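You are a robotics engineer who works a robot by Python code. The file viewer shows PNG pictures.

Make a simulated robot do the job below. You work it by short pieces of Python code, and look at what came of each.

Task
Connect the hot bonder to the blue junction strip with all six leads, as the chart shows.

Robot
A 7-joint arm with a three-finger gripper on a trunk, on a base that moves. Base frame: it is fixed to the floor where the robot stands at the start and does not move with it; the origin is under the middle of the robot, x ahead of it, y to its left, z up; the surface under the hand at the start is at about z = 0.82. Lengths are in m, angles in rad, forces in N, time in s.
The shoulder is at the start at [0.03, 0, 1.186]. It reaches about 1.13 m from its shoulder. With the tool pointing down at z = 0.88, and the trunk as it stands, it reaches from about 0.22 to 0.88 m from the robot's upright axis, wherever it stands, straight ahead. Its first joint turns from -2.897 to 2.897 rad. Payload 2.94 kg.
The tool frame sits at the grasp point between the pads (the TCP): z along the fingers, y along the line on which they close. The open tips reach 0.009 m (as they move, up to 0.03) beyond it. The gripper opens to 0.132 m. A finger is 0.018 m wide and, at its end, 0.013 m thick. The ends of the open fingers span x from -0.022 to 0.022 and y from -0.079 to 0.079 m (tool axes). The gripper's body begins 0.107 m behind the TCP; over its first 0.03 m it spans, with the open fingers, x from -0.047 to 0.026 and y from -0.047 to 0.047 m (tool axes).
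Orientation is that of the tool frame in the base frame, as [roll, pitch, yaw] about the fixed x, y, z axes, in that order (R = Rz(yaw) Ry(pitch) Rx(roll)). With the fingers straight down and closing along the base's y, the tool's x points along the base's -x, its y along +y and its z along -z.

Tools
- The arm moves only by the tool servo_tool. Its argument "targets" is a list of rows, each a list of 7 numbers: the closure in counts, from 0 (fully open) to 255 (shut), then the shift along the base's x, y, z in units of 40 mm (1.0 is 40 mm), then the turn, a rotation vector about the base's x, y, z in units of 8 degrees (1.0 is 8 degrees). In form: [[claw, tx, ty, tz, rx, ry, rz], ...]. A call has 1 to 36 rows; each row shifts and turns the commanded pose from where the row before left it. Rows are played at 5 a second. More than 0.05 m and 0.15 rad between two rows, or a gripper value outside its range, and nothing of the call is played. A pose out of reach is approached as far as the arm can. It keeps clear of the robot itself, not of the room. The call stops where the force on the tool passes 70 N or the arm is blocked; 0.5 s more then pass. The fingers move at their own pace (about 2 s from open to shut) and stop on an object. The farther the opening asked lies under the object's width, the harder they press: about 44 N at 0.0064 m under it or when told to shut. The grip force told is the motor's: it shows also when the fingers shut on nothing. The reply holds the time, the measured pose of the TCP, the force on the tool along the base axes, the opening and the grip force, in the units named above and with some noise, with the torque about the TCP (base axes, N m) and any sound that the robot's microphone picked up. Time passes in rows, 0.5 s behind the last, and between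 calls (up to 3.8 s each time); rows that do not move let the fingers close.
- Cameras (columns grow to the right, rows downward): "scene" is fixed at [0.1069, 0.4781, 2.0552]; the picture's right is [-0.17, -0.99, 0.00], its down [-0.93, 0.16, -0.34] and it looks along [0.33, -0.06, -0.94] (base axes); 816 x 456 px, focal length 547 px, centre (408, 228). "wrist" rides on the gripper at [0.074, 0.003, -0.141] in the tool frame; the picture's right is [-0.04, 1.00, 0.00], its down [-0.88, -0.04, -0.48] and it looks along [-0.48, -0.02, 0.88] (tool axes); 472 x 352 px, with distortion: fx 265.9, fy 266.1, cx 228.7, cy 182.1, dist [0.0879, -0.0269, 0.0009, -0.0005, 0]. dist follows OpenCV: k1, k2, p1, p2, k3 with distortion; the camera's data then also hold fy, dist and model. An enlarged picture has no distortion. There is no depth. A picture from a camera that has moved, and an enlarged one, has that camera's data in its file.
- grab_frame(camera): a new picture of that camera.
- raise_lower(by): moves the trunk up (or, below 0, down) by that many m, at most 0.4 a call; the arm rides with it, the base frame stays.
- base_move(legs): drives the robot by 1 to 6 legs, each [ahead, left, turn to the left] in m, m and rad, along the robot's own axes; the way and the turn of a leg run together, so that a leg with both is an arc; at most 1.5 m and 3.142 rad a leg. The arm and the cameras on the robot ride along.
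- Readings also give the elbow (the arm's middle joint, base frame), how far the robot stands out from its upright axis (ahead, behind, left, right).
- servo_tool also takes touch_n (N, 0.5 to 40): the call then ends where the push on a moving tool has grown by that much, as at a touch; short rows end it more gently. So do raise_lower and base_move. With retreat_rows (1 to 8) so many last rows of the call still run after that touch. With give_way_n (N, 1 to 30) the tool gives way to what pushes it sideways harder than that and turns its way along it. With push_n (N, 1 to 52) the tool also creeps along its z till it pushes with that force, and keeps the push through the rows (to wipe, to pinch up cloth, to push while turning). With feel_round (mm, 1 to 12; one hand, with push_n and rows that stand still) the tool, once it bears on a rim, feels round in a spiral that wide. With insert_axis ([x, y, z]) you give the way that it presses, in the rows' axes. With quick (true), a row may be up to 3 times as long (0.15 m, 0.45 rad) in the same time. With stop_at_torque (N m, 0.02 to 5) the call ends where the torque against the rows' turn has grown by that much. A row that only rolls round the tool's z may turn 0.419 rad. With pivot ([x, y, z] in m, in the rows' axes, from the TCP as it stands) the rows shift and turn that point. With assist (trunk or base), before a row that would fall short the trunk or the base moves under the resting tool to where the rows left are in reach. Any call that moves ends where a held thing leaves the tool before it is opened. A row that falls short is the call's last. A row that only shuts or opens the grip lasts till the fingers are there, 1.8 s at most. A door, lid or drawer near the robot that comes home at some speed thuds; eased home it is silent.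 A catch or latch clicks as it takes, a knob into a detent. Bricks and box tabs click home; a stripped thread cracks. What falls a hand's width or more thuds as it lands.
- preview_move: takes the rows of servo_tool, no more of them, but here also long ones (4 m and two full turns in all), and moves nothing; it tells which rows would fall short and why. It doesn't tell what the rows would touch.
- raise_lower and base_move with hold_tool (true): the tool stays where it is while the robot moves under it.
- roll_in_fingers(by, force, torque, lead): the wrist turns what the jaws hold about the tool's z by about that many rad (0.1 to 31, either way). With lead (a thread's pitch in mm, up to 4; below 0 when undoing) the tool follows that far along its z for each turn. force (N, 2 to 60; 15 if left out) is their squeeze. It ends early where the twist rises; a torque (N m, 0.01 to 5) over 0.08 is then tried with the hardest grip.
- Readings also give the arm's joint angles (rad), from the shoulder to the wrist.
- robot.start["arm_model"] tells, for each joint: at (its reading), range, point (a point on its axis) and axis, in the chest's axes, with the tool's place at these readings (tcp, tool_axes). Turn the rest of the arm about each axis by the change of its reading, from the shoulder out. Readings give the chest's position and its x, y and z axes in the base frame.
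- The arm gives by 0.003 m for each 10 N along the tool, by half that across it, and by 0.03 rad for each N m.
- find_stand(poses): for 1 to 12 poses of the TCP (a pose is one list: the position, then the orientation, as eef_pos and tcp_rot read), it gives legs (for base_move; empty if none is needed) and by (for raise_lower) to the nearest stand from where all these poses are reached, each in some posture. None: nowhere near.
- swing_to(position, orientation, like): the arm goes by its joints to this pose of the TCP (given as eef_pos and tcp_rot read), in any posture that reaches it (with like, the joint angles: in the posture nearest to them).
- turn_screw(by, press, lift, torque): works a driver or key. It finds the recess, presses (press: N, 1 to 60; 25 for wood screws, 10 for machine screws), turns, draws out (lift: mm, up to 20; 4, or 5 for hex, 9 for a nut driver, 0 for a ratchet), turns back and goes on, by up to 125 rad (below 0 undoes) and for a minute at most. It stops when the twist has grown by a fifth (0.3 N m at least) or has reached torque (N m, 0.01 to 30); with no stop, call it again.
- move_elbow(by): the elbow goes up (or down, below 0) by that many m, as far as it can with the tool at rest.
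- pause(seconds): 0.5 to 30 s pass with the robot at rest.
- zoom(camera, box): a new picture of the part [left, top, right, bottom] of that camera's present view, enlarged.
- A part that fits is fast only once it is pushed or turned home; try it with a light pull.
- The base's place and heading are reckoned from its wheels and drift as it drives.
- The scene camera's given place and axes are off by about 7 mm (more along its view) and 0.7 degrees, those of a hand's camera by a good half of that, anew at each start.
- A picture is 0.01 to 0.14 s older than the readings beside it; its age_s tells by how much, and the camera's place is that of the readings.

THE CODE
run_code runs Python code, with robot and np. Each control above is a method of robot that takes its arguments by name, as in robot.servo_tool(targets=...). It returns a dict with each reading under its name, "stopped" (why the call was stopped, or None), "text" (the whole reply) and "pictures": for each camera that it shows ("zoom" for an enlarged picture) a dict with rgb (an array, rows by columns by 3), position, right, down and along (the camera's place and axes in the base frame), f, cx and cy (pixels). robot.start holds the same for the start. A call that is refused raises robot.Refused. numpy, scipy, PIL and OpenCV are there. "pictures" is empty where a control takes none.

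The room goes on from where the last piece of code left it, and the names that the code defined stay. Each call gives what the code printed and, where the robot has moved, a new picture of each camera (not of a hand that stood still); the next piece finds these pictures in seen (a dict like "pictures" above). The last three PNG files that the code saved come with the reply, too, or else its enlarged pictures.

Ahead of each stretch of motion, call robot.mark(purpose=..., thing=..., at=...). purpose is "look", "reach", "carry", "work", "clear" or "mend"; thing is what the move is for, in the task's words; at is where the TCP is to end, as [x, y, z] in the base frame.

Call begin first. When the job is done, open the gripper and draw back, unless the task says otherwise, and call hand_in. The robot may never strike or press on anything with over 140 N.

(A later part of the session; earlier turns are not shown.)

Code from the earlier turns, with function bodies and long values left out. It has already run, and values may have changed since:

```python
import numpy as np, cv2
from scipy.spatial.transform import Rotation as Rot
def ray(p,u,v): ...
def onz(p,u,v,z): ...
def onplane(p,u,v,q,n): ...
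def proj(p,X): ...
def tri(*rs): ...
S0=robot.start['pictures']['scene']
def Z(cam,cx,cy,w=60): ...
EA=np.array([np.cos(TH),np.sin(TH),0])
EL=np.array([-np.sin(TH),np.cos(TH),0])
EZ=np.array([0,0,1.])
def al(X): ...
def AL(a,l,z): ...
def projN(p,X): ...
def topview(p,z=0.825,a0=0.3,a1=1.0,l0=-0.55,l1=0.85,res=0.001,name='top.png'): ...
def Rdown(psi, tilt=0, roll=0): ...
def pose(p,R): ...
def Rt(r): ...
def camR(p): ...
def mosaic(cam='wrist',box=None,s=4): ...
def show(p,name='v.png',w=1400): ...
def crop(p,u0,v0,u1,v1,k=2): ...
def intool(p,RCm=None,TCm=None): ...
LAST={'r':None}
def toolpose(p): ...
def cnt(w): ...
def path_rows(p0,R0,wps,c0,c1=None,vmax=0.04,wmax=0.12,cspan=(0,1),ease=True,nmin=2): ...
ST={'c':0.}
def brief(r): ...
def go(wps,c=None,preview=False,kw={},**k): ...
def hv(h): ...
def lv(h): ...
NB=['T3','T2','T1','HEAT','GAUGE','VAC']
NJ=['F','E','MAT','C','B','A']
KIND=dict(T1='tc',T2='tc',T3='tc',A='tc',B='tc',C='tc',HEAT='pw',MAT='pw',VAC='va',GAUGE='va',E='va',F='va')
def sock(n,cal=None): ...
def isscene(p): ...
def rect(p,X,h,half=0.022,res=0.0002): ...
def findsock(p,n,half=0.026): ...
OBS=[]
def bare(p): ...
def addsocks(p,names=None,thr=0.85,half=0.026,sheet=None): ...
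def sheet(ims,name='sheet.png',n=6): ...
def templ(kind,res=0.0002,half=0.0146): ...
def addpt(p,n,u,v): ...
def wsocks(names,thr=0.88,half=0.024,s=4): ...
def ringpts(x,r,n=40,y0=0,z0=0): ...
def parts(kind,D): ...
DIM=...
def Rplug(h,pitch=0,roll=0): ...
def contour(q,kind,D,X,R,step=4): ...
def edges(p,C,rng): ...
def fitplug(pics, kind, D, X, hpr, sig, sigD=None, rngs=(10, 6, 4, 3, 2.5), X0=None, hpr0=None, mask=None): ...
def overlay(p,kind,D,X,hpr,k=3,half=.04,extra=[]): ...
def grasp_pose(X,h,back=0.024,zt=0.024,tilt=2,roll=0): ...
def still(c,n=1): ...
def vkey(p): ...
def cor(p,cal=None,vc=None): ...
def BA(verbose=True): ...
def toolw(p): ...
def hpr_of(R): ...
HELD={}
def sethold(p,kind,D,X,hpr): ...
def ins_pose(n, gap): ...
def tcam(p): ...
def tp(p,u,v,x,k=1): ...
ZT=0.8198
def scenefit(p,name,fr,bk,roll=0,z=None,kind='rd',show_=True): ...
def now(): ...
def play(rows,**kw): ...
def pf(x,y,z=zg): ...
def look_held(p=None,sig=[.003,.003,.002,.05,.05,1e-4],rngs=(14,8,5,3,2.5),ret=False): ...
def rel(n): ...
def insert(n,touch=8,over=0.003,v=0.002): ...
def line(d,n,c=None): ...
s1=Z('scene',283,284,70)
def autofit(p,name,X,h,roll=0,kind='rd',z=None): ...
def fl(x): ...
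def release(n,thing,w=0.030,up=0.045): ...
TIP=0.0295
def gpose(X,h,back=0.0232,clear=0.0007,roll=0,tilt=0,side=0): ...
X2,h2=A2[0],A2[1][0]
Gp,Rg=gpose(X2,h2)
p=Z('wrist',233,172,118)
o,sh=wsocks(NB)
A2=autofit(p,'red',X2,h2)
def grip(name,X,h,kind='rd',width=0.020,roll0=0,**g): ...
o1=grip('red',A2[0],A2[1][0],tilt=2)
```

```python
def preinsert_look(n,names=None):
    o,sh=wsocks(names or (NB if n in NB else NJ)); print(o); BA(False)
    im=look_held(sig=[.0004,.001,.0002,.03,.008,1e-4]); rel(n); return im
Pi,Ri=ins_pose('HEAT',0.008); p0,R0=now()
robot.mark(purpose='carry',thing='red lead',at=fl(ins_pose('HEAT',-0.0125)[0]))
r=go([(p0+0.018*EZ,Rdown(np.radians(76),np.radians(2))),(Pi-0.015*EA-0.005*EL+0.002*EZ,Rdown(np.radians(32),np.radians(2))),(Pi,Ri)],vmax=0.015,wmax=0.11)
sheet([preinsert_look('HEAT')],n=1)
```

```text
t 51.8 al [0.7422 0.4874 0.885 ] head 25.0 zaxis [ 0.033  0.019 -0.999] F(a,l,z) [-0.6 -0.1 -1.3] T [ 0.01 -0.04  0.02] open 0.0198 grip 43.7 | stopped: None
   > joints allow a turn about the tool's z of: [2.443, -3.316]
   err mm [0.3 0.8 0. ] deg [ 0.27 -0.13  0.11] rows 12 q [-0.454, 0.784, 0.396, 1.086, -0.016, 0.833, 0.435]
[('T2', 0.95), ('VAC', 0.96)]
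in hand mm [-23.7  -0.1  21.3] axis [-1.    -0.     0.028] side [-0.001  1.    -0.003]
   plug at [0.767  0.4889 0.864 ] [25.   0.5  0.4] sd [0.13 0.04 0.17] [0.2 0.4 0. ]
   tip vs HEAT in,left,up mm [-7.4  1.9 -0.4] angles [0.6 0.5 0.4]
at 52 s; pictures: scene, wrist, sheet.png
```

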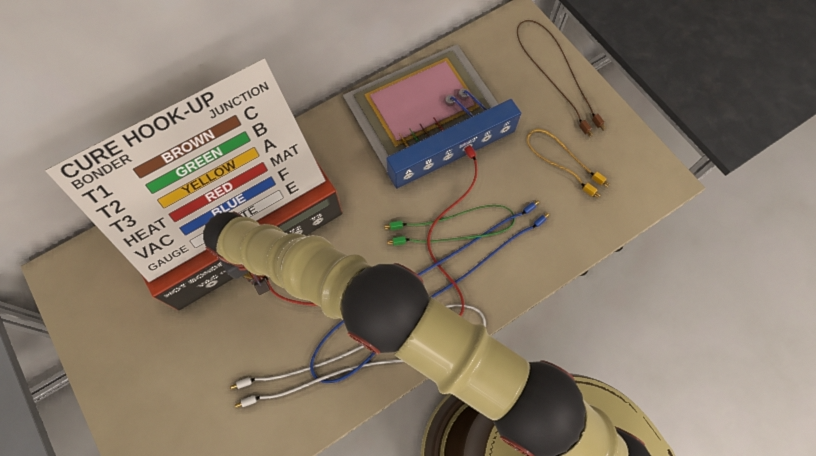

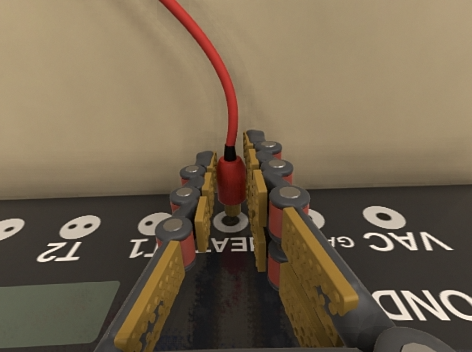

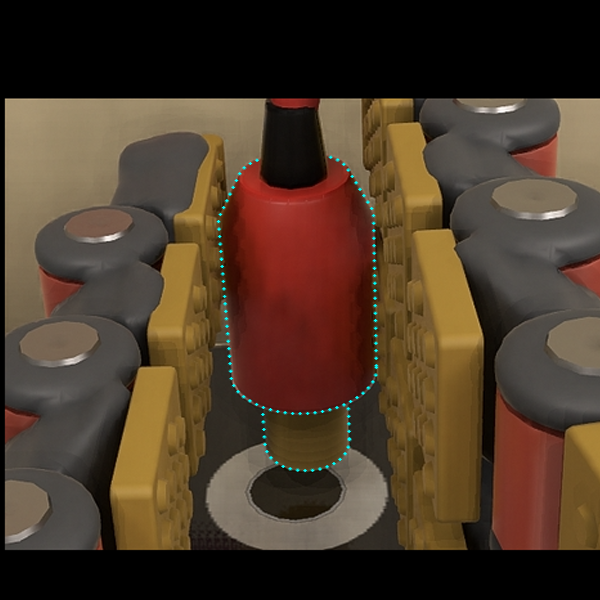

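```python
def insert(n,thing,touch=21,over=0.0065,v=0.003):
    Lp=HELD['D'][3 if HELD['kind']=='tc' else 2]; p0,R0=now(); h=sock(n)[1]
    robot.mark(purpose='work',thing=thing,at=fl(ins_pose(n,-Lp)[0]))
    Pa,Ra=ins_pose(n,0.003); Pb,_=ins_pose(n,-0.003); Pc,_=ins_pose(n,-Lp-over); Pc=Pc+0.0013*EZ
    Rc=Rot.from_rotvec(-lv(h)*np.radians(0.7)).as_matrix()@Ra; Pc=Pc+(Ra-Rc)@HELD['x']
    rows=path_rows(p0,R0,[(Pa,Ra)],ST['c'],vmax=0.003,wmax=0.02,ease=False,nmin=3)+path_rows(Pa,Ra,[(Pb,Ra)],ST['c'],vmax=0.002,ease=False)+path_rows(Pb,Ra,[(Pc,Rc)],ST['c'],vmax=v,ease=False)
    r=play(rows,touch_n=touch)
    o,sh=wsocks([m for m in (NB if n in NB else NJ) if m!=n]); print(o)
    if o: BA(False)
    rel(n); peek(); return r
def peek(u=233,v=195,w=100):
    p=Z('wrist',u,v,w); show(dict(rgb=cv2.resize(p['rgb'],None,fx=1.5,fy=1.5,interpolation=cv2.INTER_CUBIC)),'v.png'); return p
r=insert('HEAT','red lead')
```

```text
t 54.5 al [0.7633 0.4877 0.8852] head 24.3 zaxis [ 0.024  0.002 -1.   ] F(a,l,z) [-15.7   0.6   0.5] T [0.02 0.24 0.06] open 0.0198 grip 44.0 | stopped: None
   > joints allow a turn about the tool's z of: [2.443, -3.316]
   > heard: snap
[('T2', 0.95), ('T1', 0.9), ('VAC', 0.96)]
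   tip vs HEAT in,left,up mm [13.4  0.1 -0.4] angles [-0.1 -0.4 -0.3]
at 55 s; pictures: scene, wrist, v.png
```

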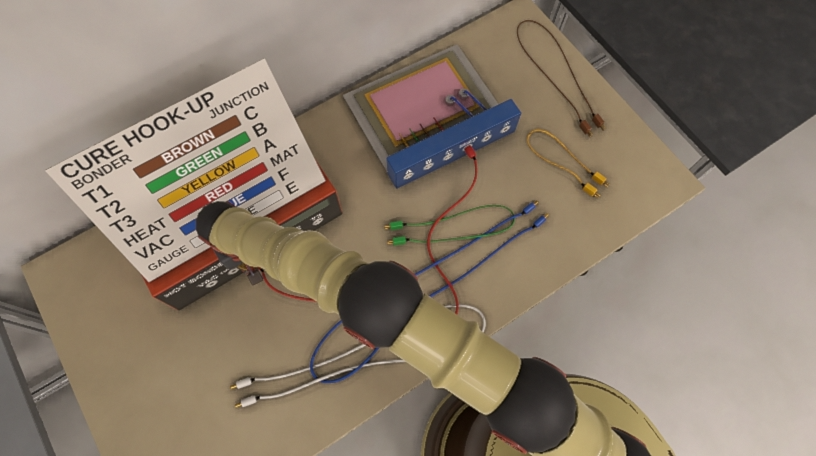

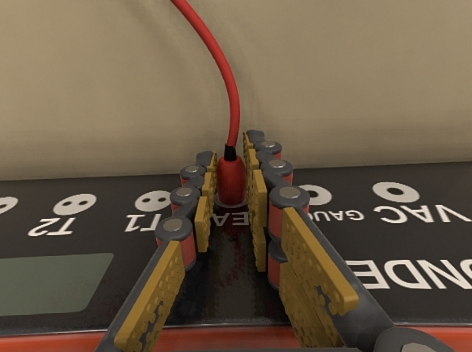

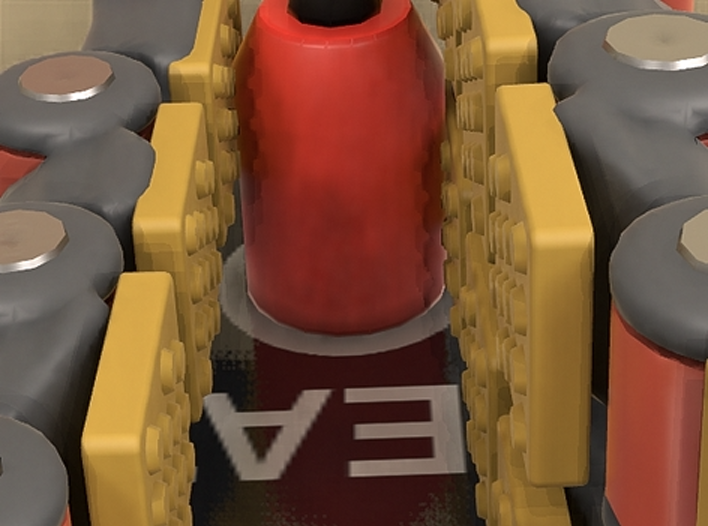

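```python
def pulltest(n,thing,pull=3.5):
    h=sock(n)[1]; F=-np.array(LAST['r']['wrist_force'])@hv(h); Fz=LAST['r']['wrist_force'][2]
    d=(F+pull)*0.0004; robot.mark(purpose='work',thing=thing,at=fl(now()[0]))
    r=play(line(-d*hv(h)+(Fz*0.00025-d*0.15)*EZ,3)+still(ST['c'],2)); rel(n); return r
pulltest('HEAT','red lead'); peek()
release('HEAT','red lead',w=0.027)
s1=Z('scene',245,392,70); show(s1,'s1.png')
```

```text
t 55.6 al [0.7637 0.4879 0.8848] head 24.4 zaxis [ 0.034  0.011 -0.999] F(a,l,z) [ 0.3 -0.1 -1.9] T [0.03 0.09 0.06] open 0.0198 grip 44.0 | stopped: None
   > mean force: [-0.25, 0.48, -1.51]
   > joints allow a turn about the tool's z of: [2.443, -3.316]
   tip vs HEAT in,left,up mm [13.9  0.8 -0.2] angles [-0.   0.4 -0. ]
t 57.5 al [0.7555 0.4881 0.93  ] head 24.5 zaxis [ 0.042  0.008 -0.999] F(a,l,z) [ 0.2  0.7 -0.4] T [0.   0.01 0.01] open 0.0268 grip 0.2 | stopped: None
   > joints allow a turn about the tool's z of: [2.443, -3.316]
at 58 s; pictures: scene, wrist, v.png, s1.png
```

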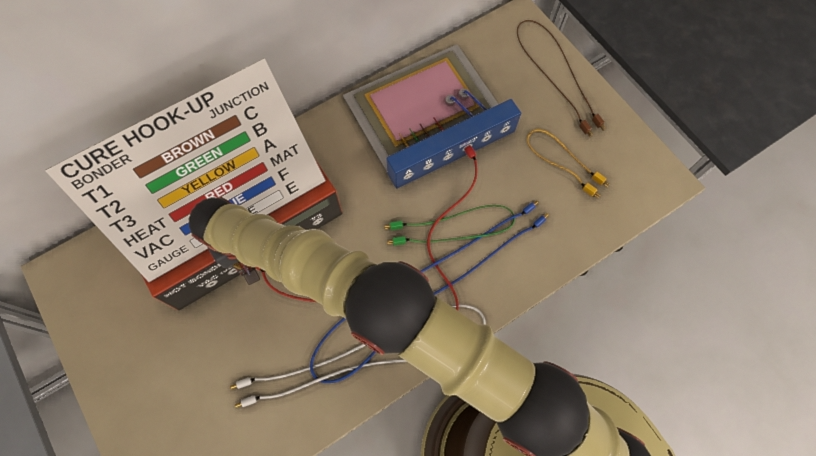

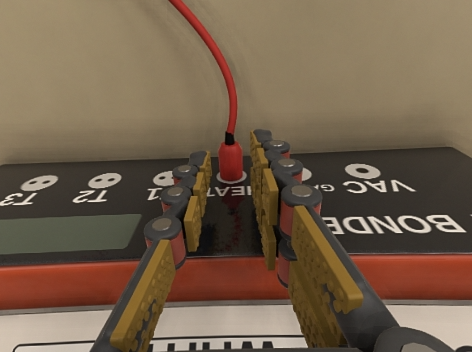

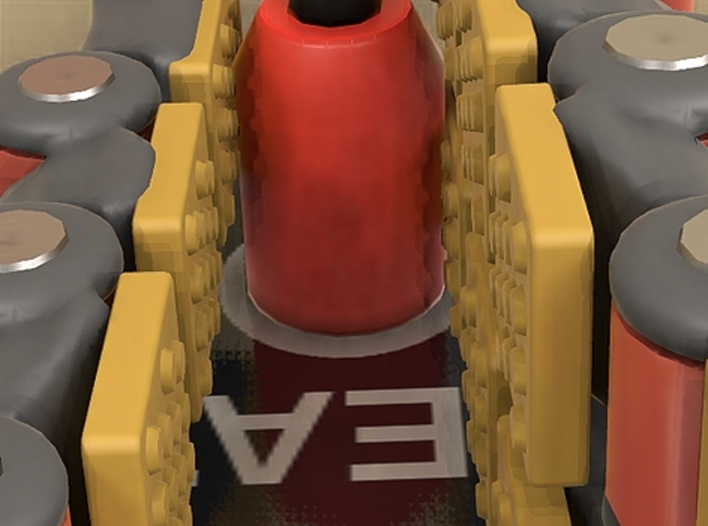

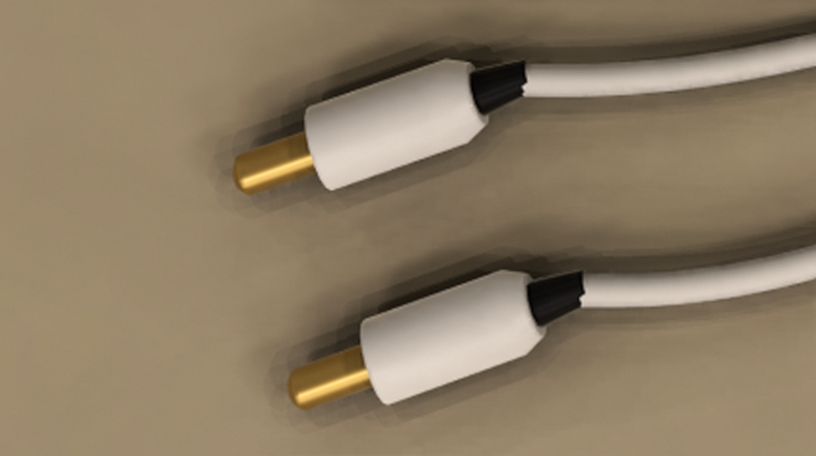

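```python
q=cor(s1); z=ZT+.009; W_={}
for n,(f_,b_) in dict(w1=((312,150),(482,90)),w2=((368,363),(538,302))).items():
    F_=onz(q,*f_,z); B_=onz(q,*b_,z); h=np.arctan2(*(F_-B_)[1::-1])
    X,hpr,D,sd=fitplug([s1],'rd',DIM['white'],F_,[h,0,0],[.003,.003,1e-5,.1,.01,1e-4],sigD=.0015,rngs=(14,10,6,4,3,2.5)); print(n,al(X),np.degrees(hpr),(D*1000).round(2)); W_[n]=(X,hpr,D)
sheet([overlay(s1,'rd',W_[n][2],W_[n][0],W_[n][1]) for n in W_],n=2)
```

```text
w1 [0.5651 0.654  0.8288] [100.4682   0.2154  -0.    ] [30.23  8.   16.07  2.36  4.26  5.96  2.12]
w2 [0.5254 0.6622 0.8288] [100.8209   0.1957   0.    ] [30.33  8.02 16.    2.4   4.21  5.87  1.69]
at 58 s; pictures: sheet.png
```

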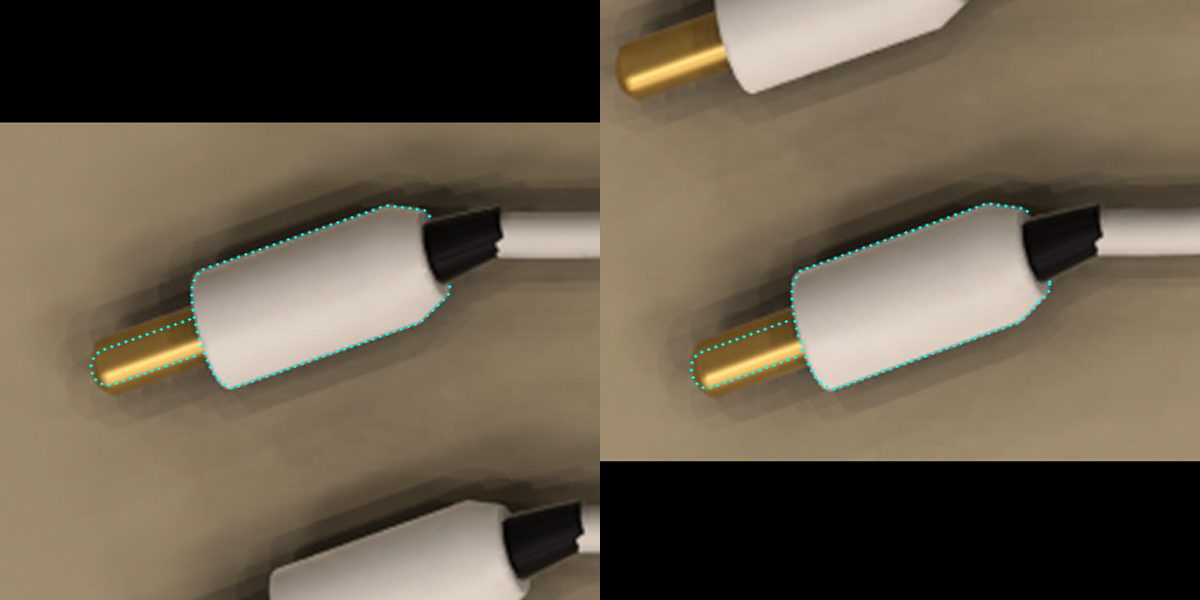

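```python
def edges(p,C,rng):
    im=cv2.GaussianBlur(p['rgb'].astype(np.float32),(0,0),0.8); Lm=im.sum(2,keepdims=True)+30
    im=np.concatenate([(im[...,:1]-im[...,1:2])/Lm*500,(im[...,1:2]-im[...,2:])/Lm*500,np.log(Lm)*30],2).astype(np.float32)
    s=np.arange(-rng-1,rng+1.01,.5)
    pts=np.array([c_[4] for c_ in C]); ns=np.array([c_[5] for c_ in C]); tg=ns[:,::-1]*[1,-1]; prof=0
    for o in(-1.5,0,1.5):
        uv=(pts[:,None]+o*tg[:,None]+s[None,:,None]*ns[:,None]-.5).astype(np.float32); prof=prof+cv2.remap(im,uv[...,0],uv[...,1],cv2.INTER_LINEAR,borderMode=cv2.BORDER_REPLICATE)/3
    g=np.linalg.norm(prof[:,4:]-prof[:,:-4],axis=2); s2=s[2:-2]; gw=g*np.exp(-.5*(s2/(rng*.9))**2)
    j=np.clip(gw.argmax(1),1,len(s2)-2); r_=np.arange(len(C)); den=g[r_,j-1]-2*g[r_,j]+g[r_,j+1]
    off=s2[j]+np.clip(.25*(g[r_,j-1]-g[r_,j+1])/np.where(den<-1e-6,den,-1e6),-.5,.5)
    H,W=im.shape[:2]; ok=(pts[:,0]>3)&(pts[:,0]<W-3)&(pts[:,1]>3)&(pts[:,1]<H-3)
    return pts+off[:,None]*ns,np.clip(g[r_,j]/18,0,1)*ok
D0=[.0302,.008,.015,.004,.0043,.006,.002]
for n in W_:
    X=onplane(cor(s1),*projN(cor(s1),W_[n][0]),AL(0,0,ZT+.008),EZ)
    X,hpr,D,sd=fitplug([s1],'rd',D0,X,W_[n][1],[.003,.003,1e-5,.1,.01,1e-4],sigD=.0015,rngs=(6,4,3,2.5)); print(n,al(X),np.degrees(hpr),(D*1000).round(2)); W_[n]=(X,hpr,D)
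o0=overlay(s1,'rd',W_['w1'][2],W_['w1'][0],W_['w1'][1])
Xw,hw=W_['w1'][0],W_['w1'][1][0]; Gp,Rg=gpose(Xw,hw,tilt=1,clear=0)
robot.mark(purpose='reach',thing='white lead',at=fl(Gp))
r=go([(AL(0.70,0.53,0.945),Rdown(np.radians(42))),(Gp+0.06*EZ+0.005*EA,Rg),(Gp+0.028*EZ,Rg)])
p=Z('wrist',233,172,118); o,sh=wsocks(NB); print(o)
X,hpr,D,sd=fitplug([p],'rd',W_['w1'][2],Xw,[hw,0,0],[.003,.003,.0007,.1,.01,1e-4],rngs=(14,10,6,4,3,2.5)); print(al(X),np.degrees(hpr))
X,hpr,D,sd=fitplug([p],'rd',W_['w1'][2],X,hpr,[.003,.003,.0003,.1,.005,1e-4],sigD=.0005,rngs=(4,3,2.5)); print(al(X),np.degrees(hpr),(D*1000).round(2))
sheet([o0,overlay(p,'rd',D,X,hpr)],n=2)
```

```text
w1 [0.5653 0.6543 0.8278] [100.6023   0.3082  -0.    ] [30.36  8.11 15.48  3.77  4.11  6.06  2.31]
w2 [0.5256 0.6625 0.8278] [100.936   0.274   0.   ] [30.41  8.13 15.51  3.75  4.15  6.02  2.27]
t 60.8 al [0.5554 0.6295 0.8791] head 100.4 zaxis [-0.008  0.014 -1.   ] F(a,l,z) [ 0.4 -0.3 -0.9] T [-0.01  0.    0.01] open 0.0268 grip 0.0 | stopped: None
   > joints allow a turn about the tool's z of: [3.491, -2.269]
   err mm [-4.6 -1.9  1.4] deg [-0.2   0.25 -0.16] rows 14 q [-0.759, 0.616, 0.499, 1.288, 0.021, 0.721, -0.602]
[]
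[0.564  0.654  0.8276] [100.4199   0.1126   0.    ]
[0.564  0.654  0.8276] [100.4248   0.1183  -0.    ] [30.51  8.07 15.4   3.75  4.11  6.1   2.28]
at 61 s; pictures: scene, wrist, sheet.png
```

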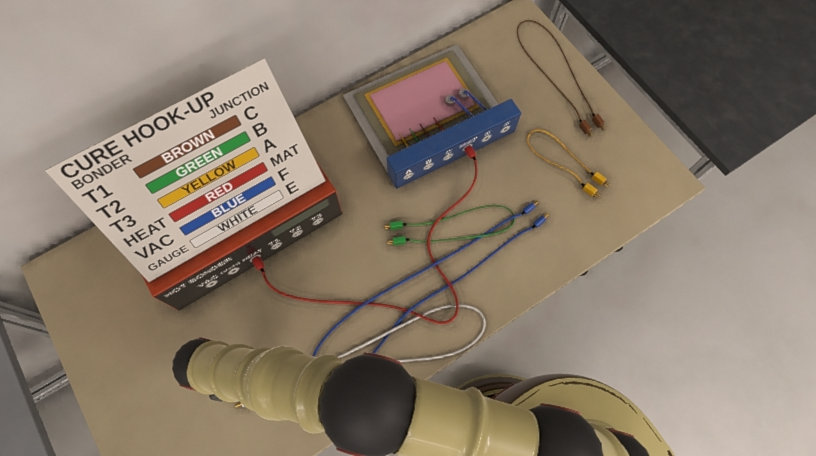

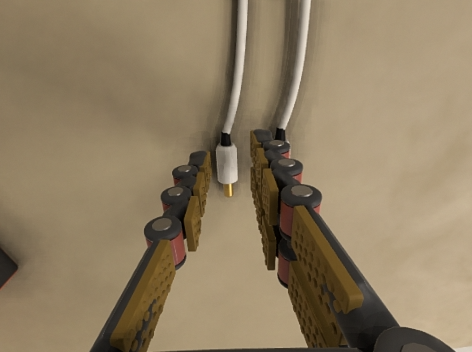

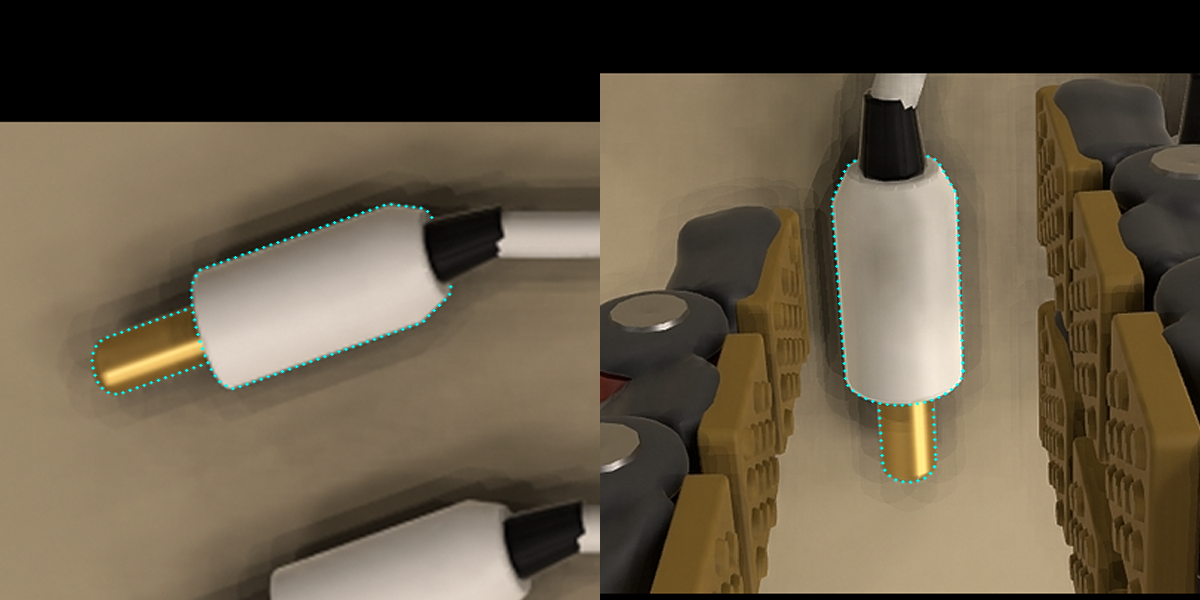

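```python
DIM['white']=[.0305,.0081,.0155,.00375,.0041,.0061,.0023]; DIM['blue']=list(DIM['white'])
def grip(name,X,h,kind='rd',width=0.016,roll0=0,tilt=1,**g):
    Gp,Rg=gpose(X,h,clear=0,tilt=tilt,**g); p0,R0=now()
    rows=path_rows(p0,R0,[(Gp+0.65*(p0[2]-Gp[2])*EZ,Rg),(Gp+0.002*EZ,Rg)],ST['c'],vmax=0.005,ease=False)+line(-0.004*EZ,3)
    r=play(rows,touch_n=2.5); zc=now()[0][2]; print('   tips at',round(zc-Gp[2],4),'from the expected table height')
    r=play(still(cnt(width-0.008),2))
    D=DIM[name if kind=='rd' else 'tc']
    o,sh=wsocks(NB+NJ); print(o)
    if o: BA(False)
    t,R=now(); x=R.T@(X-t)*[1,0,1]; print('   expected in hand',(x*1000).round(1))
    HELD.update(kind=kind,D=D,x=x,R=R.T@Rplug(h,0,roll0))
    return look_held(sig=[.002,.002,.0004,.05,.006,1e-4])
o1=grip('white',X,hpr[0]); sheet([o1],n=1)
```

```text
t 63.1 al [0.5615 0.6315 0.8494] head 100.4 zaxis [-0.008  0.012 -1.   ] F(a,l,z) [-0.7  0.4  1.6] T [-0.03  0.03 -0.01] open 0.0268 grip 0.0 | stopped: stopped in row 9: the force on the tool changed by as much as was asked; the commanded pose now lies on the row's line, as far along as the tool got
   > joints allow a turn about the tool's z of: [3.491, -2.269]
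   > stopped in row 9: the force on the tool changed by as much as was asked; the commanded pose now lies on the row's line, as far along as the tool got
   tips at -0.0002 from the expected table height
t 64.9 al [0.5616 0.6316 0.8494] head 100.5 zaxis [-0.008  0.017 -1.   ] F(a,l,z) [-0.3 -0.2  0.3] T [-0.01  0.02 -0.03] open 0.0155 grip 28.7 | stopped: None
   > mean force: [-0.26, 0.33, 0.35]
   > joints allow a turn about the tool's z of: [3.491, -2.269]
[]
   expected in hand [-22.    0.   22.2]
in hand mm [-22.7  -0.1  22.2] axis [-1.    -0.008  0.018] side [-0.008  1.     0.005]
   plug at [0.5665 0.6545 0.8277] [100.1   0.1  -0. ] sd [0.2  0.04 0.29] [0.1 0.3 0. ]
at 65 s; pictures: scene, wrist, sheet.png
```

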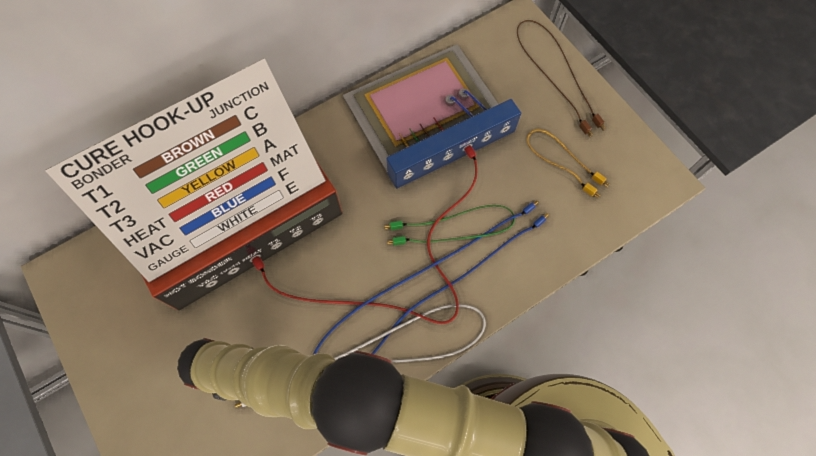

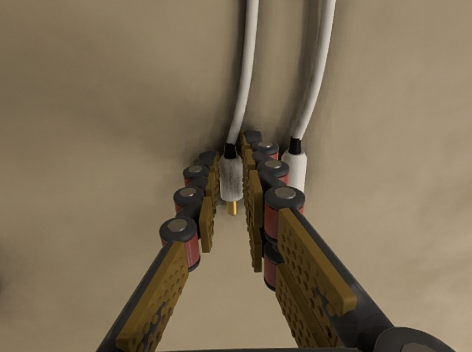

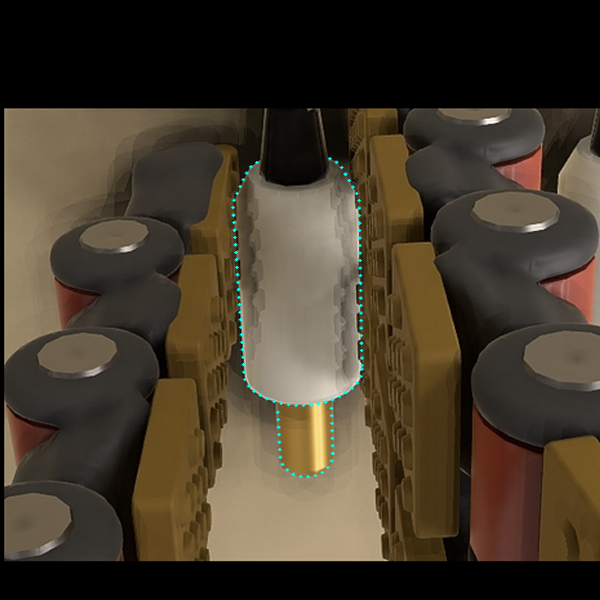

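```python
def carry(n,thing,via,gap=0.008,vmax=0.03,wmax=0.11,lift=0.025,kw={},back=0.025):
    Pi,Ri=ins_pose(n,gap); p0,R0=now(); h=sock(n)[1]; Lp=HELD['D'][3 if HELD['kind']=='tc' else 2]
    robot.mark(purpose='carry',thing=thing,at=fl(ins_pose(n,-Lp)[0]))
    wp=[(p0+lift*EZ,R0)]+via+[(Pi-back*hv(h)+0.012*EZ,Ri),(Pi,Ri)]
    rows=path_rows(p0,R0,wp,ST['c'],vmax=vmax,wmax=wmax)
    pv=robot.preview_move(targets=rows[:36])['text']
    if 'every row' not in pv: print(pv); return None
    if LAST['r']['finger_force']<40: rows=still(ST['c'],1)+rows
    r=play(rows[:36],**kw)
    if len(rows)>36 and r['stopped'] is None: r=play(rows[36:],**kw)
    print('rows',len(rows),'q',r['joint angles']); return r
r=carry('GAUGE','white lead',[(AL(0.63,0.59,0.91),Rdown(np.radians(62),np.radians(1)))],vmax=0.025)
sheet([preinsert_look('GAUGE')],n=1)
```

```text
t 69.0 al [0.7398 0.5427 0.8864] head 24.9 zaxis [ 0.022  0.006 -1.   ] F(a,l,z) [-0.2 -1.  -0.5] T [-0.03 -0.01  0.04] open 0.0155 grip 29.4 | stopped: None
   > joints allow a turn about the tool's z of: [2.443, -3.491]
rows 18 q [-0.52, 0.857, 0.354, 0.993, -0.016, 0.913, 0.503]
[('T1', 0.94)]
in hand mm [-22.7  -0.1  22.2] axis [-1.    -0.006  0.02 ] side [-0.006  1.     0.005]
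   plug at [0.7634 0.5429 0.8637] [24.6  0.  -0.5] sd [0.14 0.04 0.18] [0.2 0.4 0. ]
   tip vs GAUGE in,left,up mm [-7.7  1.4  0.1] angles [ 0.2  0.1 -0.5]
at 72 s; pictures: scene, wrist, sheet.png
```

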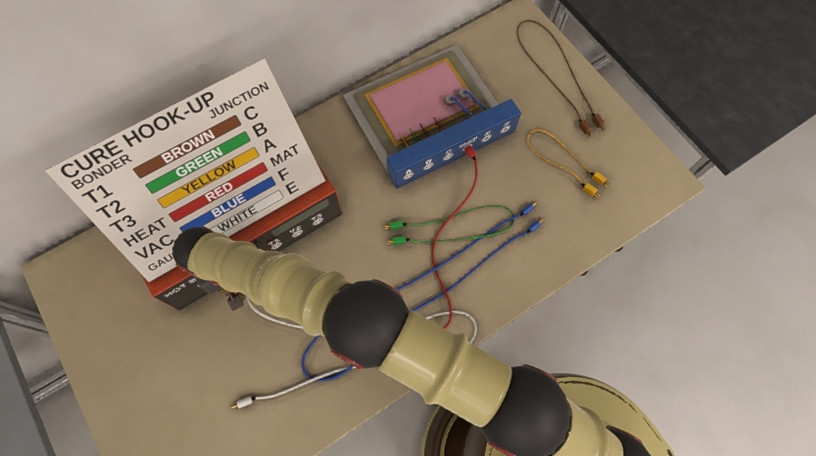

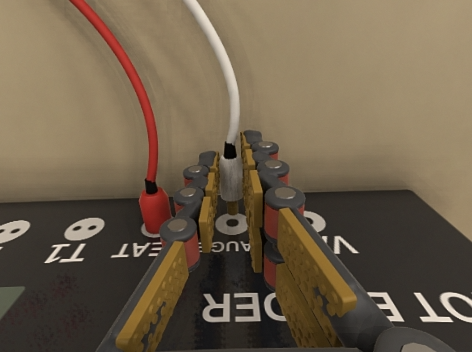

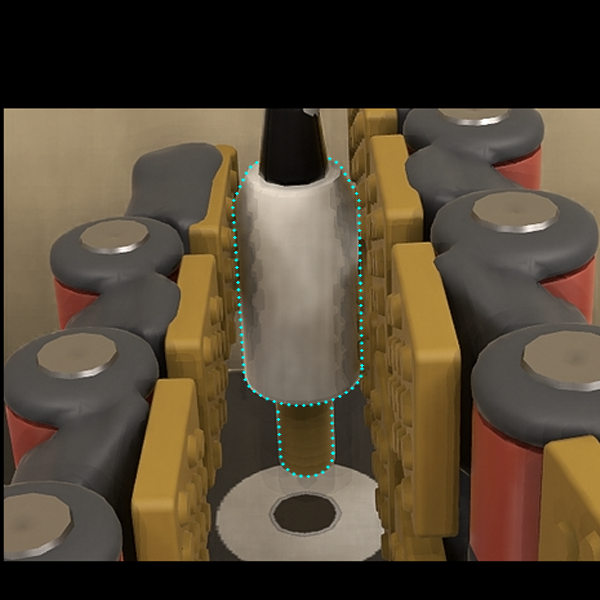

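```python
def findhole(p,n,half=0.014):
    X,h=sock(n); q=cor(p); im=rect(q,X,h,half); G_=im.min(2).astype(np.float32); T=templ(KIND[n]); c0=T.shape[0]//2
    hu,hv_={'tc':(46,22),'va':(36,36),'pw':(44,44)}[KIND[n]]; T=T[c0-hv_:c0+hv_+1,c0-hu:c0+hu+1]
    M=cv2.matchTemplate(np.log(G_+15),T,cv2.TM_CCOEFF_NORMED); v,u=np.unravel_index(M.argmax(),M.shape); s=M[v,u]
    if not(0<u<M.shape[1]-1 and 0<v<M.shape[0]-1): return None,0
    du=.5*(M[v,u-1]-M[v,u+1])/(M[v,u-1]-2*s+M[v,u+1]); dv=.5*(M[v-1,u]-M[v+1,u])/(M[v-1,u]-2*s+M[v+1,u])
    U=(u+du-(M.shape[1]-1)/2)*0.0002; V=(v+dv-(M.shape[0]-1)/2)*0.0002
    return projN(q,X-U*lv(h)-V*EZ),float(s),(round(-U*1000,2),round(-V*1000,2))
DONE={'MAT','HEAT'}
def wsocks(names,thr=0.87,s=4,holes=True):
    out=[]; p0=robot.grab_frame(camera='wrist')['pictures']['wrist']; sh=[]
    have={o[1] for o in OBS if not isscene(o[0]) and vkey(o[0])==vkey(p0)}
    for n in names:
        X=sock(n)[0]
        if n in DONE or n in have or (X-p0['position'])@p0['along']<0.05: continue
        u,v=projN(cor(p0),X)
        if not(6<u<466 and 8<v<344): continue
        p=Z('wrist',u,v,472/s); o=addsocks(p,[n],thr=thr,half=0.024,sheet=sh)
        if not o and holes:
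            f_=findhole(p,n)
            if f_[1]>0.88 and max(map(abs,f_[2]))<4: OBS.append((bare(p),n,f_[0])); o=[(n+'*',round(f_[1],2),f_[2])]
        out+=o
    return out,sh
o,sh=wsocks(NB); print(o); BA(); rel('GAUGE')
```

```text
[('T1', 0.94), ('GAUGE*', 0.97, (np.float64(0.28), np.float64(0.26)))]
rms 0.41 n 78 last view corr [-0.6 -0.3  0.4]
he [-0.1 -2.   1.2  2.4 -5.5  3.2] sd [0.4 0.4 0.7 1.6 1.5 1.1]
B [0.7891 0.3221 0.8645] 24.39 [ 0.0551 -0.0001] sd [0.4 0.4 0.8]
J [ 0.7531 -0.1952  0.8643] 19.24 [0.055 0.   ] sd [0.6 0.5 0.8]
   tip vs GAUGE in,left,up mm [-8.   0.6 -0.4] angles [ 0.1  0.  -0.5]
at 72 s; pictures: 390_zoom.png, 391_zoom.png, 392_zoom.png
```

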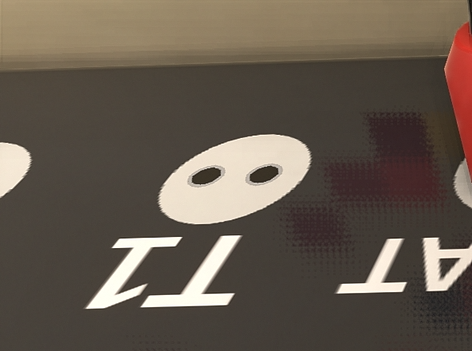

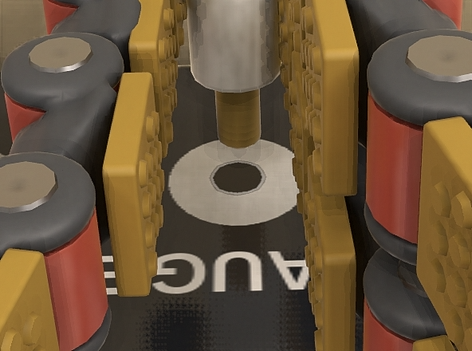

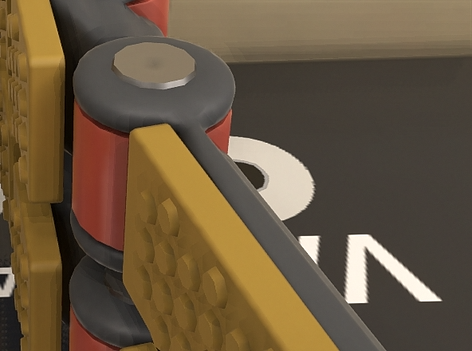

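```python
ST['c']=255.
r=insert('GAUGE','white lead',over=0.007)
```

```text
t 74.8 al [0.7636 0.5425 0.8864] head 24.8 zaxis [ 0.013  0.004 -1.   ] F(a,l,z) [-15.1   1.4   2.1] T [0.03 0.23 0.1 ] open 0.0155 grip 29.0 | stopped: None
   > joints allow a turn about the tool's z of: [2.443, -3.491]
   > heard: snap
[('T1', 0.96), ('VAC*', 0.93, (np.float64(1.6), np.float64(-1.44)))]
   tip vs GAUGE in,left,up mm [16.2 -0.  -0.2] angles [ 0.1 -0.5 -0.4]
at 75 s; pictures: scene, wrist, v.png
```

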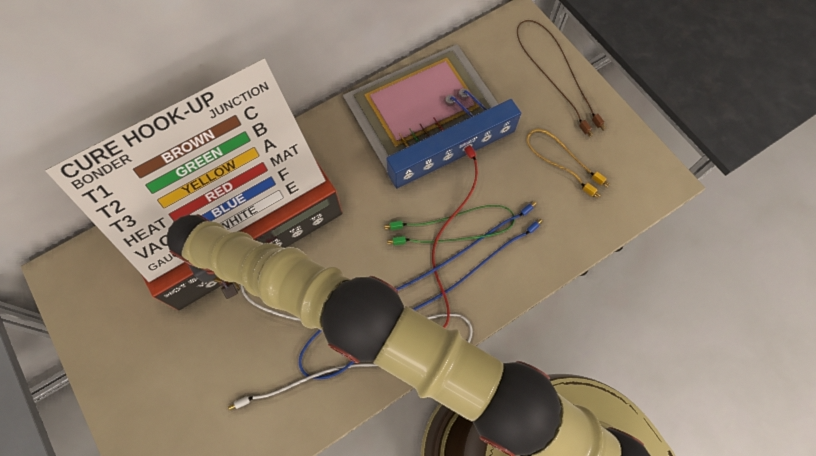

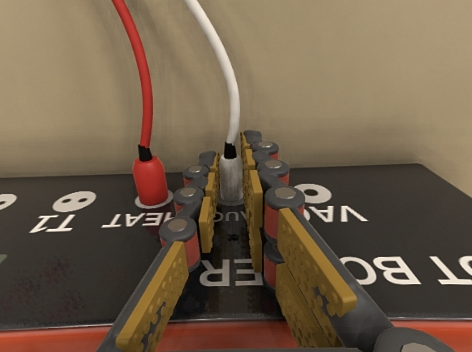

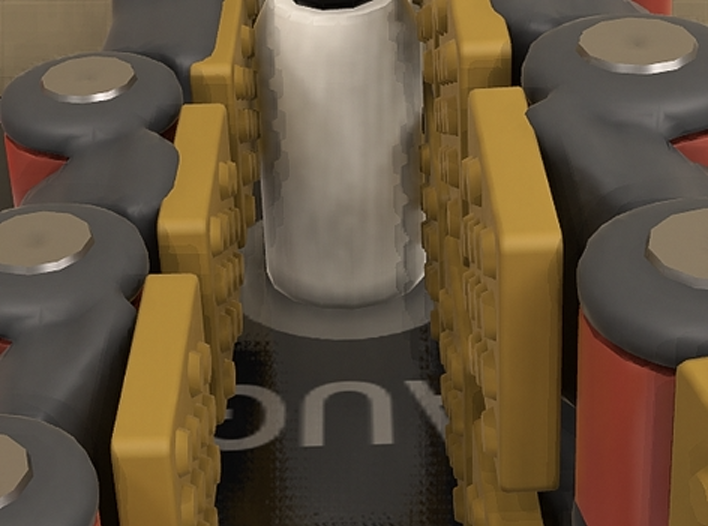

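```python
DONE.add('GAUGE')
def pulltest(n,thing,pull=3.0,comp=0.00049):
    h=sock(n)[1]; F=-np.array(LAST['r']['wrist_force'])@hv(h); Fz=LAST['r']['wrist_force'][2]
    d=(F+pull)*comp; robot.mark(purpose='work',thing=thing,at=fl(now()[0]))
    r=play(line(-d*hv(h)+(Fz*0.00025-d*0.2)*EZ,3)+still(ST['c'],2)); rel(n); return r
pulltest('GAUGE','white lead'); peek()
s1=Z('scene',243,402,70); q=cor(s1)
A2=autofit(s1,'white',onz(cor(S0),237,405,ZT+.008),np.radians(105)); sheet([A2[2]],n=1)
```

```text
t 75.9 al [0.7634 0.5423 0.8859] head 24.9 zaxis [ 0.023  0.013 -1.   ] F(a,l,z) [ 4.5  3.4 -2.1] T [0.03 0.04 0.15] open 0.0155 grip 29.2 | stopped: None
   > mean force: [1.57, 3.97, -2.01]
   > joints allow a turn about the tool's z of: [2.443, -3.491]
   tip vs GAUGE in,left,up mm [15.8  0.2  0.1] angles [ 0.1  0.4 -0.1]
white [0.53   0.6765 0.8278] [105.8   0.3  -0. ]
at 76 s; pictures: scene, wrist, v.png, sheet.png
```

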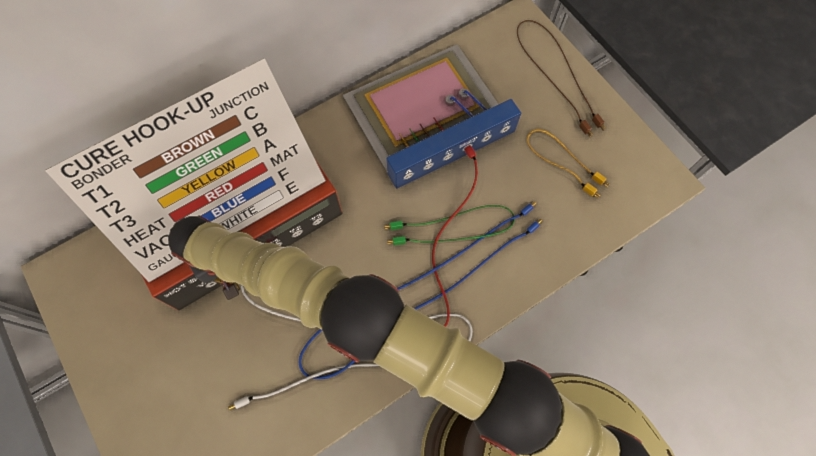

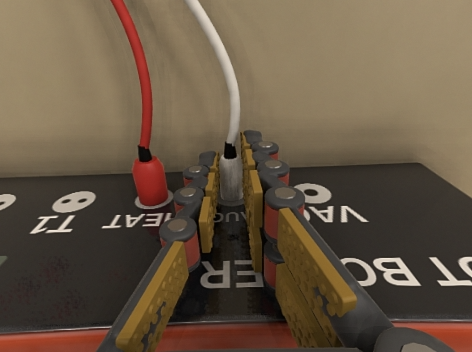

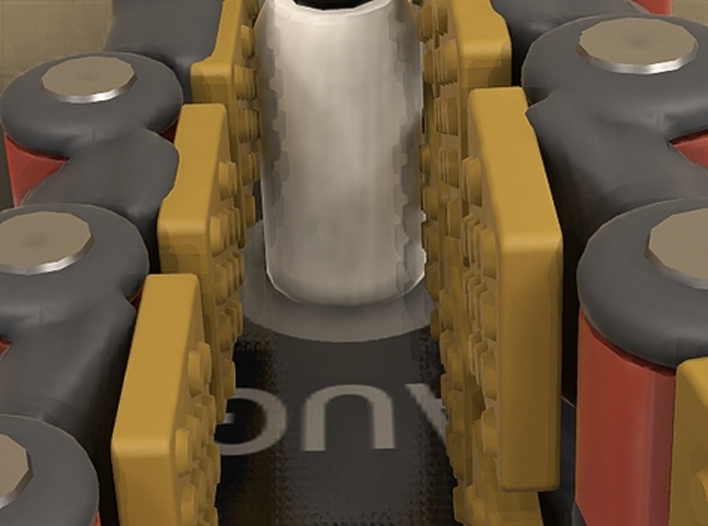

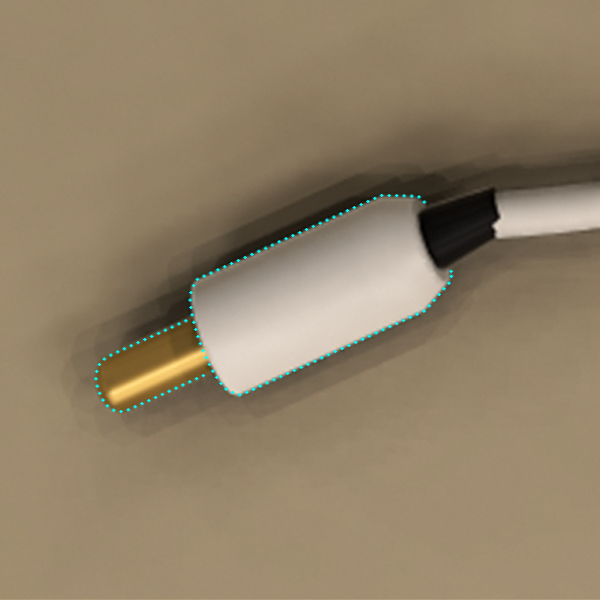

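```python
def hover(name,thing,X,h,via,kind='rd',roll0=0,c=None,up=0.028,cspan=(0,0.5),**g):
    Gp,Rg=gpose(X,h,clear=0,tilt=g.pop('tilt',1),**g); robot.mark(purpose='reach',thing=thing,at=fl(Gp))
    r=go(via+[(Gp+(up+0.035)*EZ,Rg),(Gp+up*EZ,Rg)],c=c,cspan=cspan)
    p=Z('wrist',233,172,118); o,sh=wsocks(NB+NJ); print(o)
    if o: BA(False)
    return autofit(p,name,X,h,roll0,kind)
release('GAUGE','white lead',w=0.026)
A2=hover('white','white lead',A2[0],A2[1][0],[(AL(0.70,0.57,0.945),Rdown(np.radians(42)))]); sheet([A2[2]],n=1)
sm=mosaic('scene',box=[230,130,570,420],s=3); topview(cor(sm),z=ZT+.004,a0=0.33,a1=0.83,l0=-0.25,l1=0.7,res=0.0007)
```

```text
t 78.5 al [0.7543 0.5417 0.9312] head 24.9 zaxis [ 0.023  0.012 -1.   ] F(a,l,z) [-0.2 -0.4  0.4] T [-0.01  0.    0.01] open 0.0264 grip 0.0 | stopped: None
   > joints allow a turn about the tool's z of: [2.443, -3.491]
t 81.8 al [0.5247 0.6529 0.8777] head 105.7 zaxis [-0.006  0.023 -1.   ] F(a,l,z) [-0.2  0.2  0.4] T [ 0.03 -0.01  0.03] open 0.0264 grip 0.1 | stopped: None
   > joints allow a turn about the tool's z of: [3.491, -2.269]
   err mm [-2.1 -0.3  0. ] deg [ 0.34  0.05 -0.05] rows 15 q [-0.82, 0.592, 0.518, 1.311, 0.021, 0.693, -0.635]
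[]
white [0.5304 0.6766 0.8276] [105.7   0.4   0. ]
at 82 s; pictures: scene, wrist, sheet.png, top.png
```

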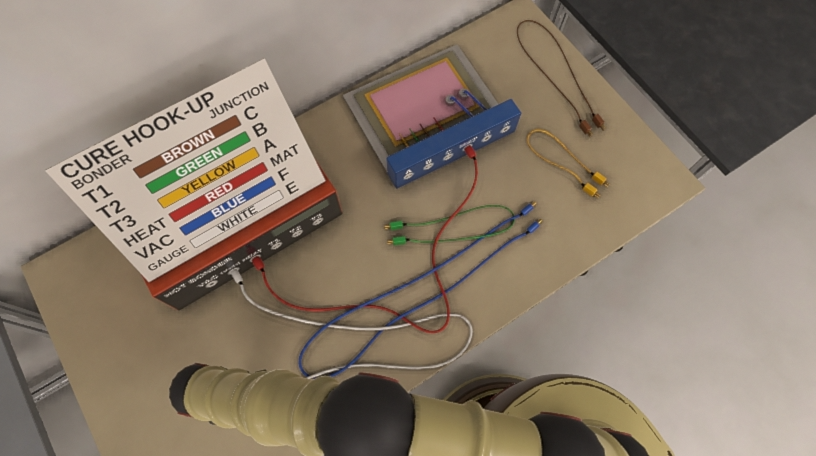

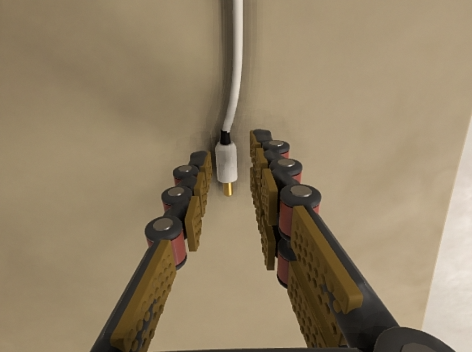

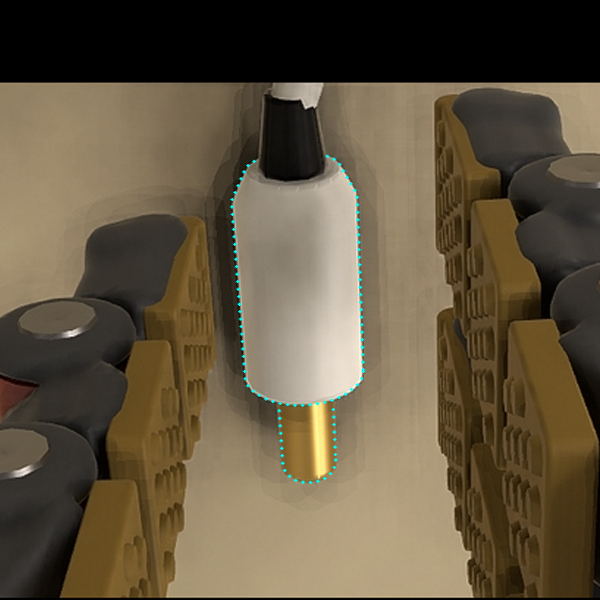

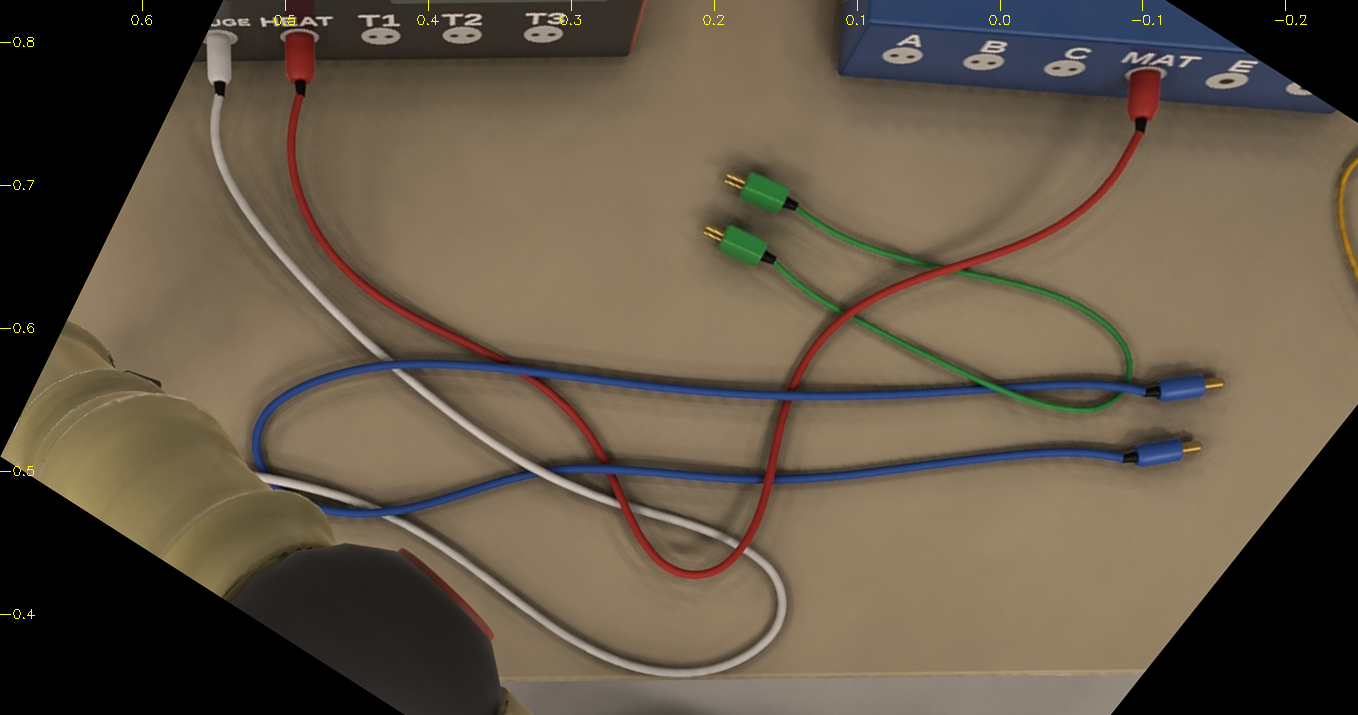

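```python
o1=grip('white',A2[0],A2[1][0],back=0.0235,width=0.008)
if abs(HELD['x'][0]+0.0232)<0.0015 and 0.014<LAST['r']['opening']<0.017:
    r=carry('E','white lead',[(AL(0.555,0.55,0.96),Rdown(np.radians(88))),(AL(0.58,0.33,1.02),Rdown(np.radians(55))),(AL(0.59,0.05,1.0),Rdown(np.radians(22))),(AL(0.645,-0.11,0.935),Rdown(np.radians(19),np.radians(1)))],vmax=0.032)
    sheet([o1,preinsert_look('E')],n=2)
else: sheet([o1],n=1)
```

```text
t 84.3 al [0.5285 0.6517 0.8493] head 105.7 zaxis [-0.007  0.012 -1.   ] F(a,l,z) [-0.5  0.6 -0.1] T [0.02 0.07 0.  ] open 0.0264 grip 1.0 | stopped: stopped in row 9: the force on the tool changed by as much as was asked; the commanded pose now lies on the row's line, as far along as the tool got
   > joints allow a turn about the tool's z of: [3.491, -2.269]
   > stopped in row 9: the force on the tool changed by as much as was asked; the commanded pose now lies on the row's line, as far along as the tool got
   tips at -0.0004 from the expected table height
t 85.6 al [0.5283 0.6518 0.8492] head 105.7 zaxis [-0.008  0.011 -1.   ] F(a,l,z) [-0.1  0.8  0.1] T [-0.01 -0.04 -0.01] open 0.0156 grip 44.2 | stopped: None
   > mean force: [-0.13, 0.03, -0.02]
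   > joints allow a turn about the tool's z of: [3.491, -2.269]
[]
   expected in hand [-24.6   0.   22. ]
in hand mm [-24.2  -0.2  22.1] axis [-1.    -0.006  0.012] side [-0.006  1.     0.005]
   plug at [0.531  0.6761 0.8279] [105.3   0.   -0.1] sd [0.2  0.04 0.29] [0.1 0.3 0. ]
t 93.1 al [ 0.7094 -0.1366  0.8858] head 19.4 zaxis [ 0.014 -0.001 -1.   ] F(a,l,z) [ 0.4  0.5 -0.2] T [-0.04 -0.01 -0.06] open 0.0156 grip 44.0 | stopped: None
   > joints allow a turn about the tool's z of: [3.316, -2.618]
rows 32 q [0.445, 0.698, 0.456, 1.164, 0.002, 0.801, -0.379]
[('E*', 0.98, (np.float64(0.86), np.float64(-0.96))), ('C', 0.95)]
in hand mm [-24.2  -0.3  22.2] axis [-1.    -0.008  0.016] side [-0.008  1.     0.005]
   plug at [ 0.734  -0.1391  0.8637] [19.1 -0.1 -0.6] sd [0.14 0.05 0.18] [0.2 0.4 0. ]
   tip vs E in,left,up mm [-8.1 -0.8 -0.5] angles [-0.2 -0.1 -0.6]
at 93 s; pictures: scene, wrist, sheet.png
```

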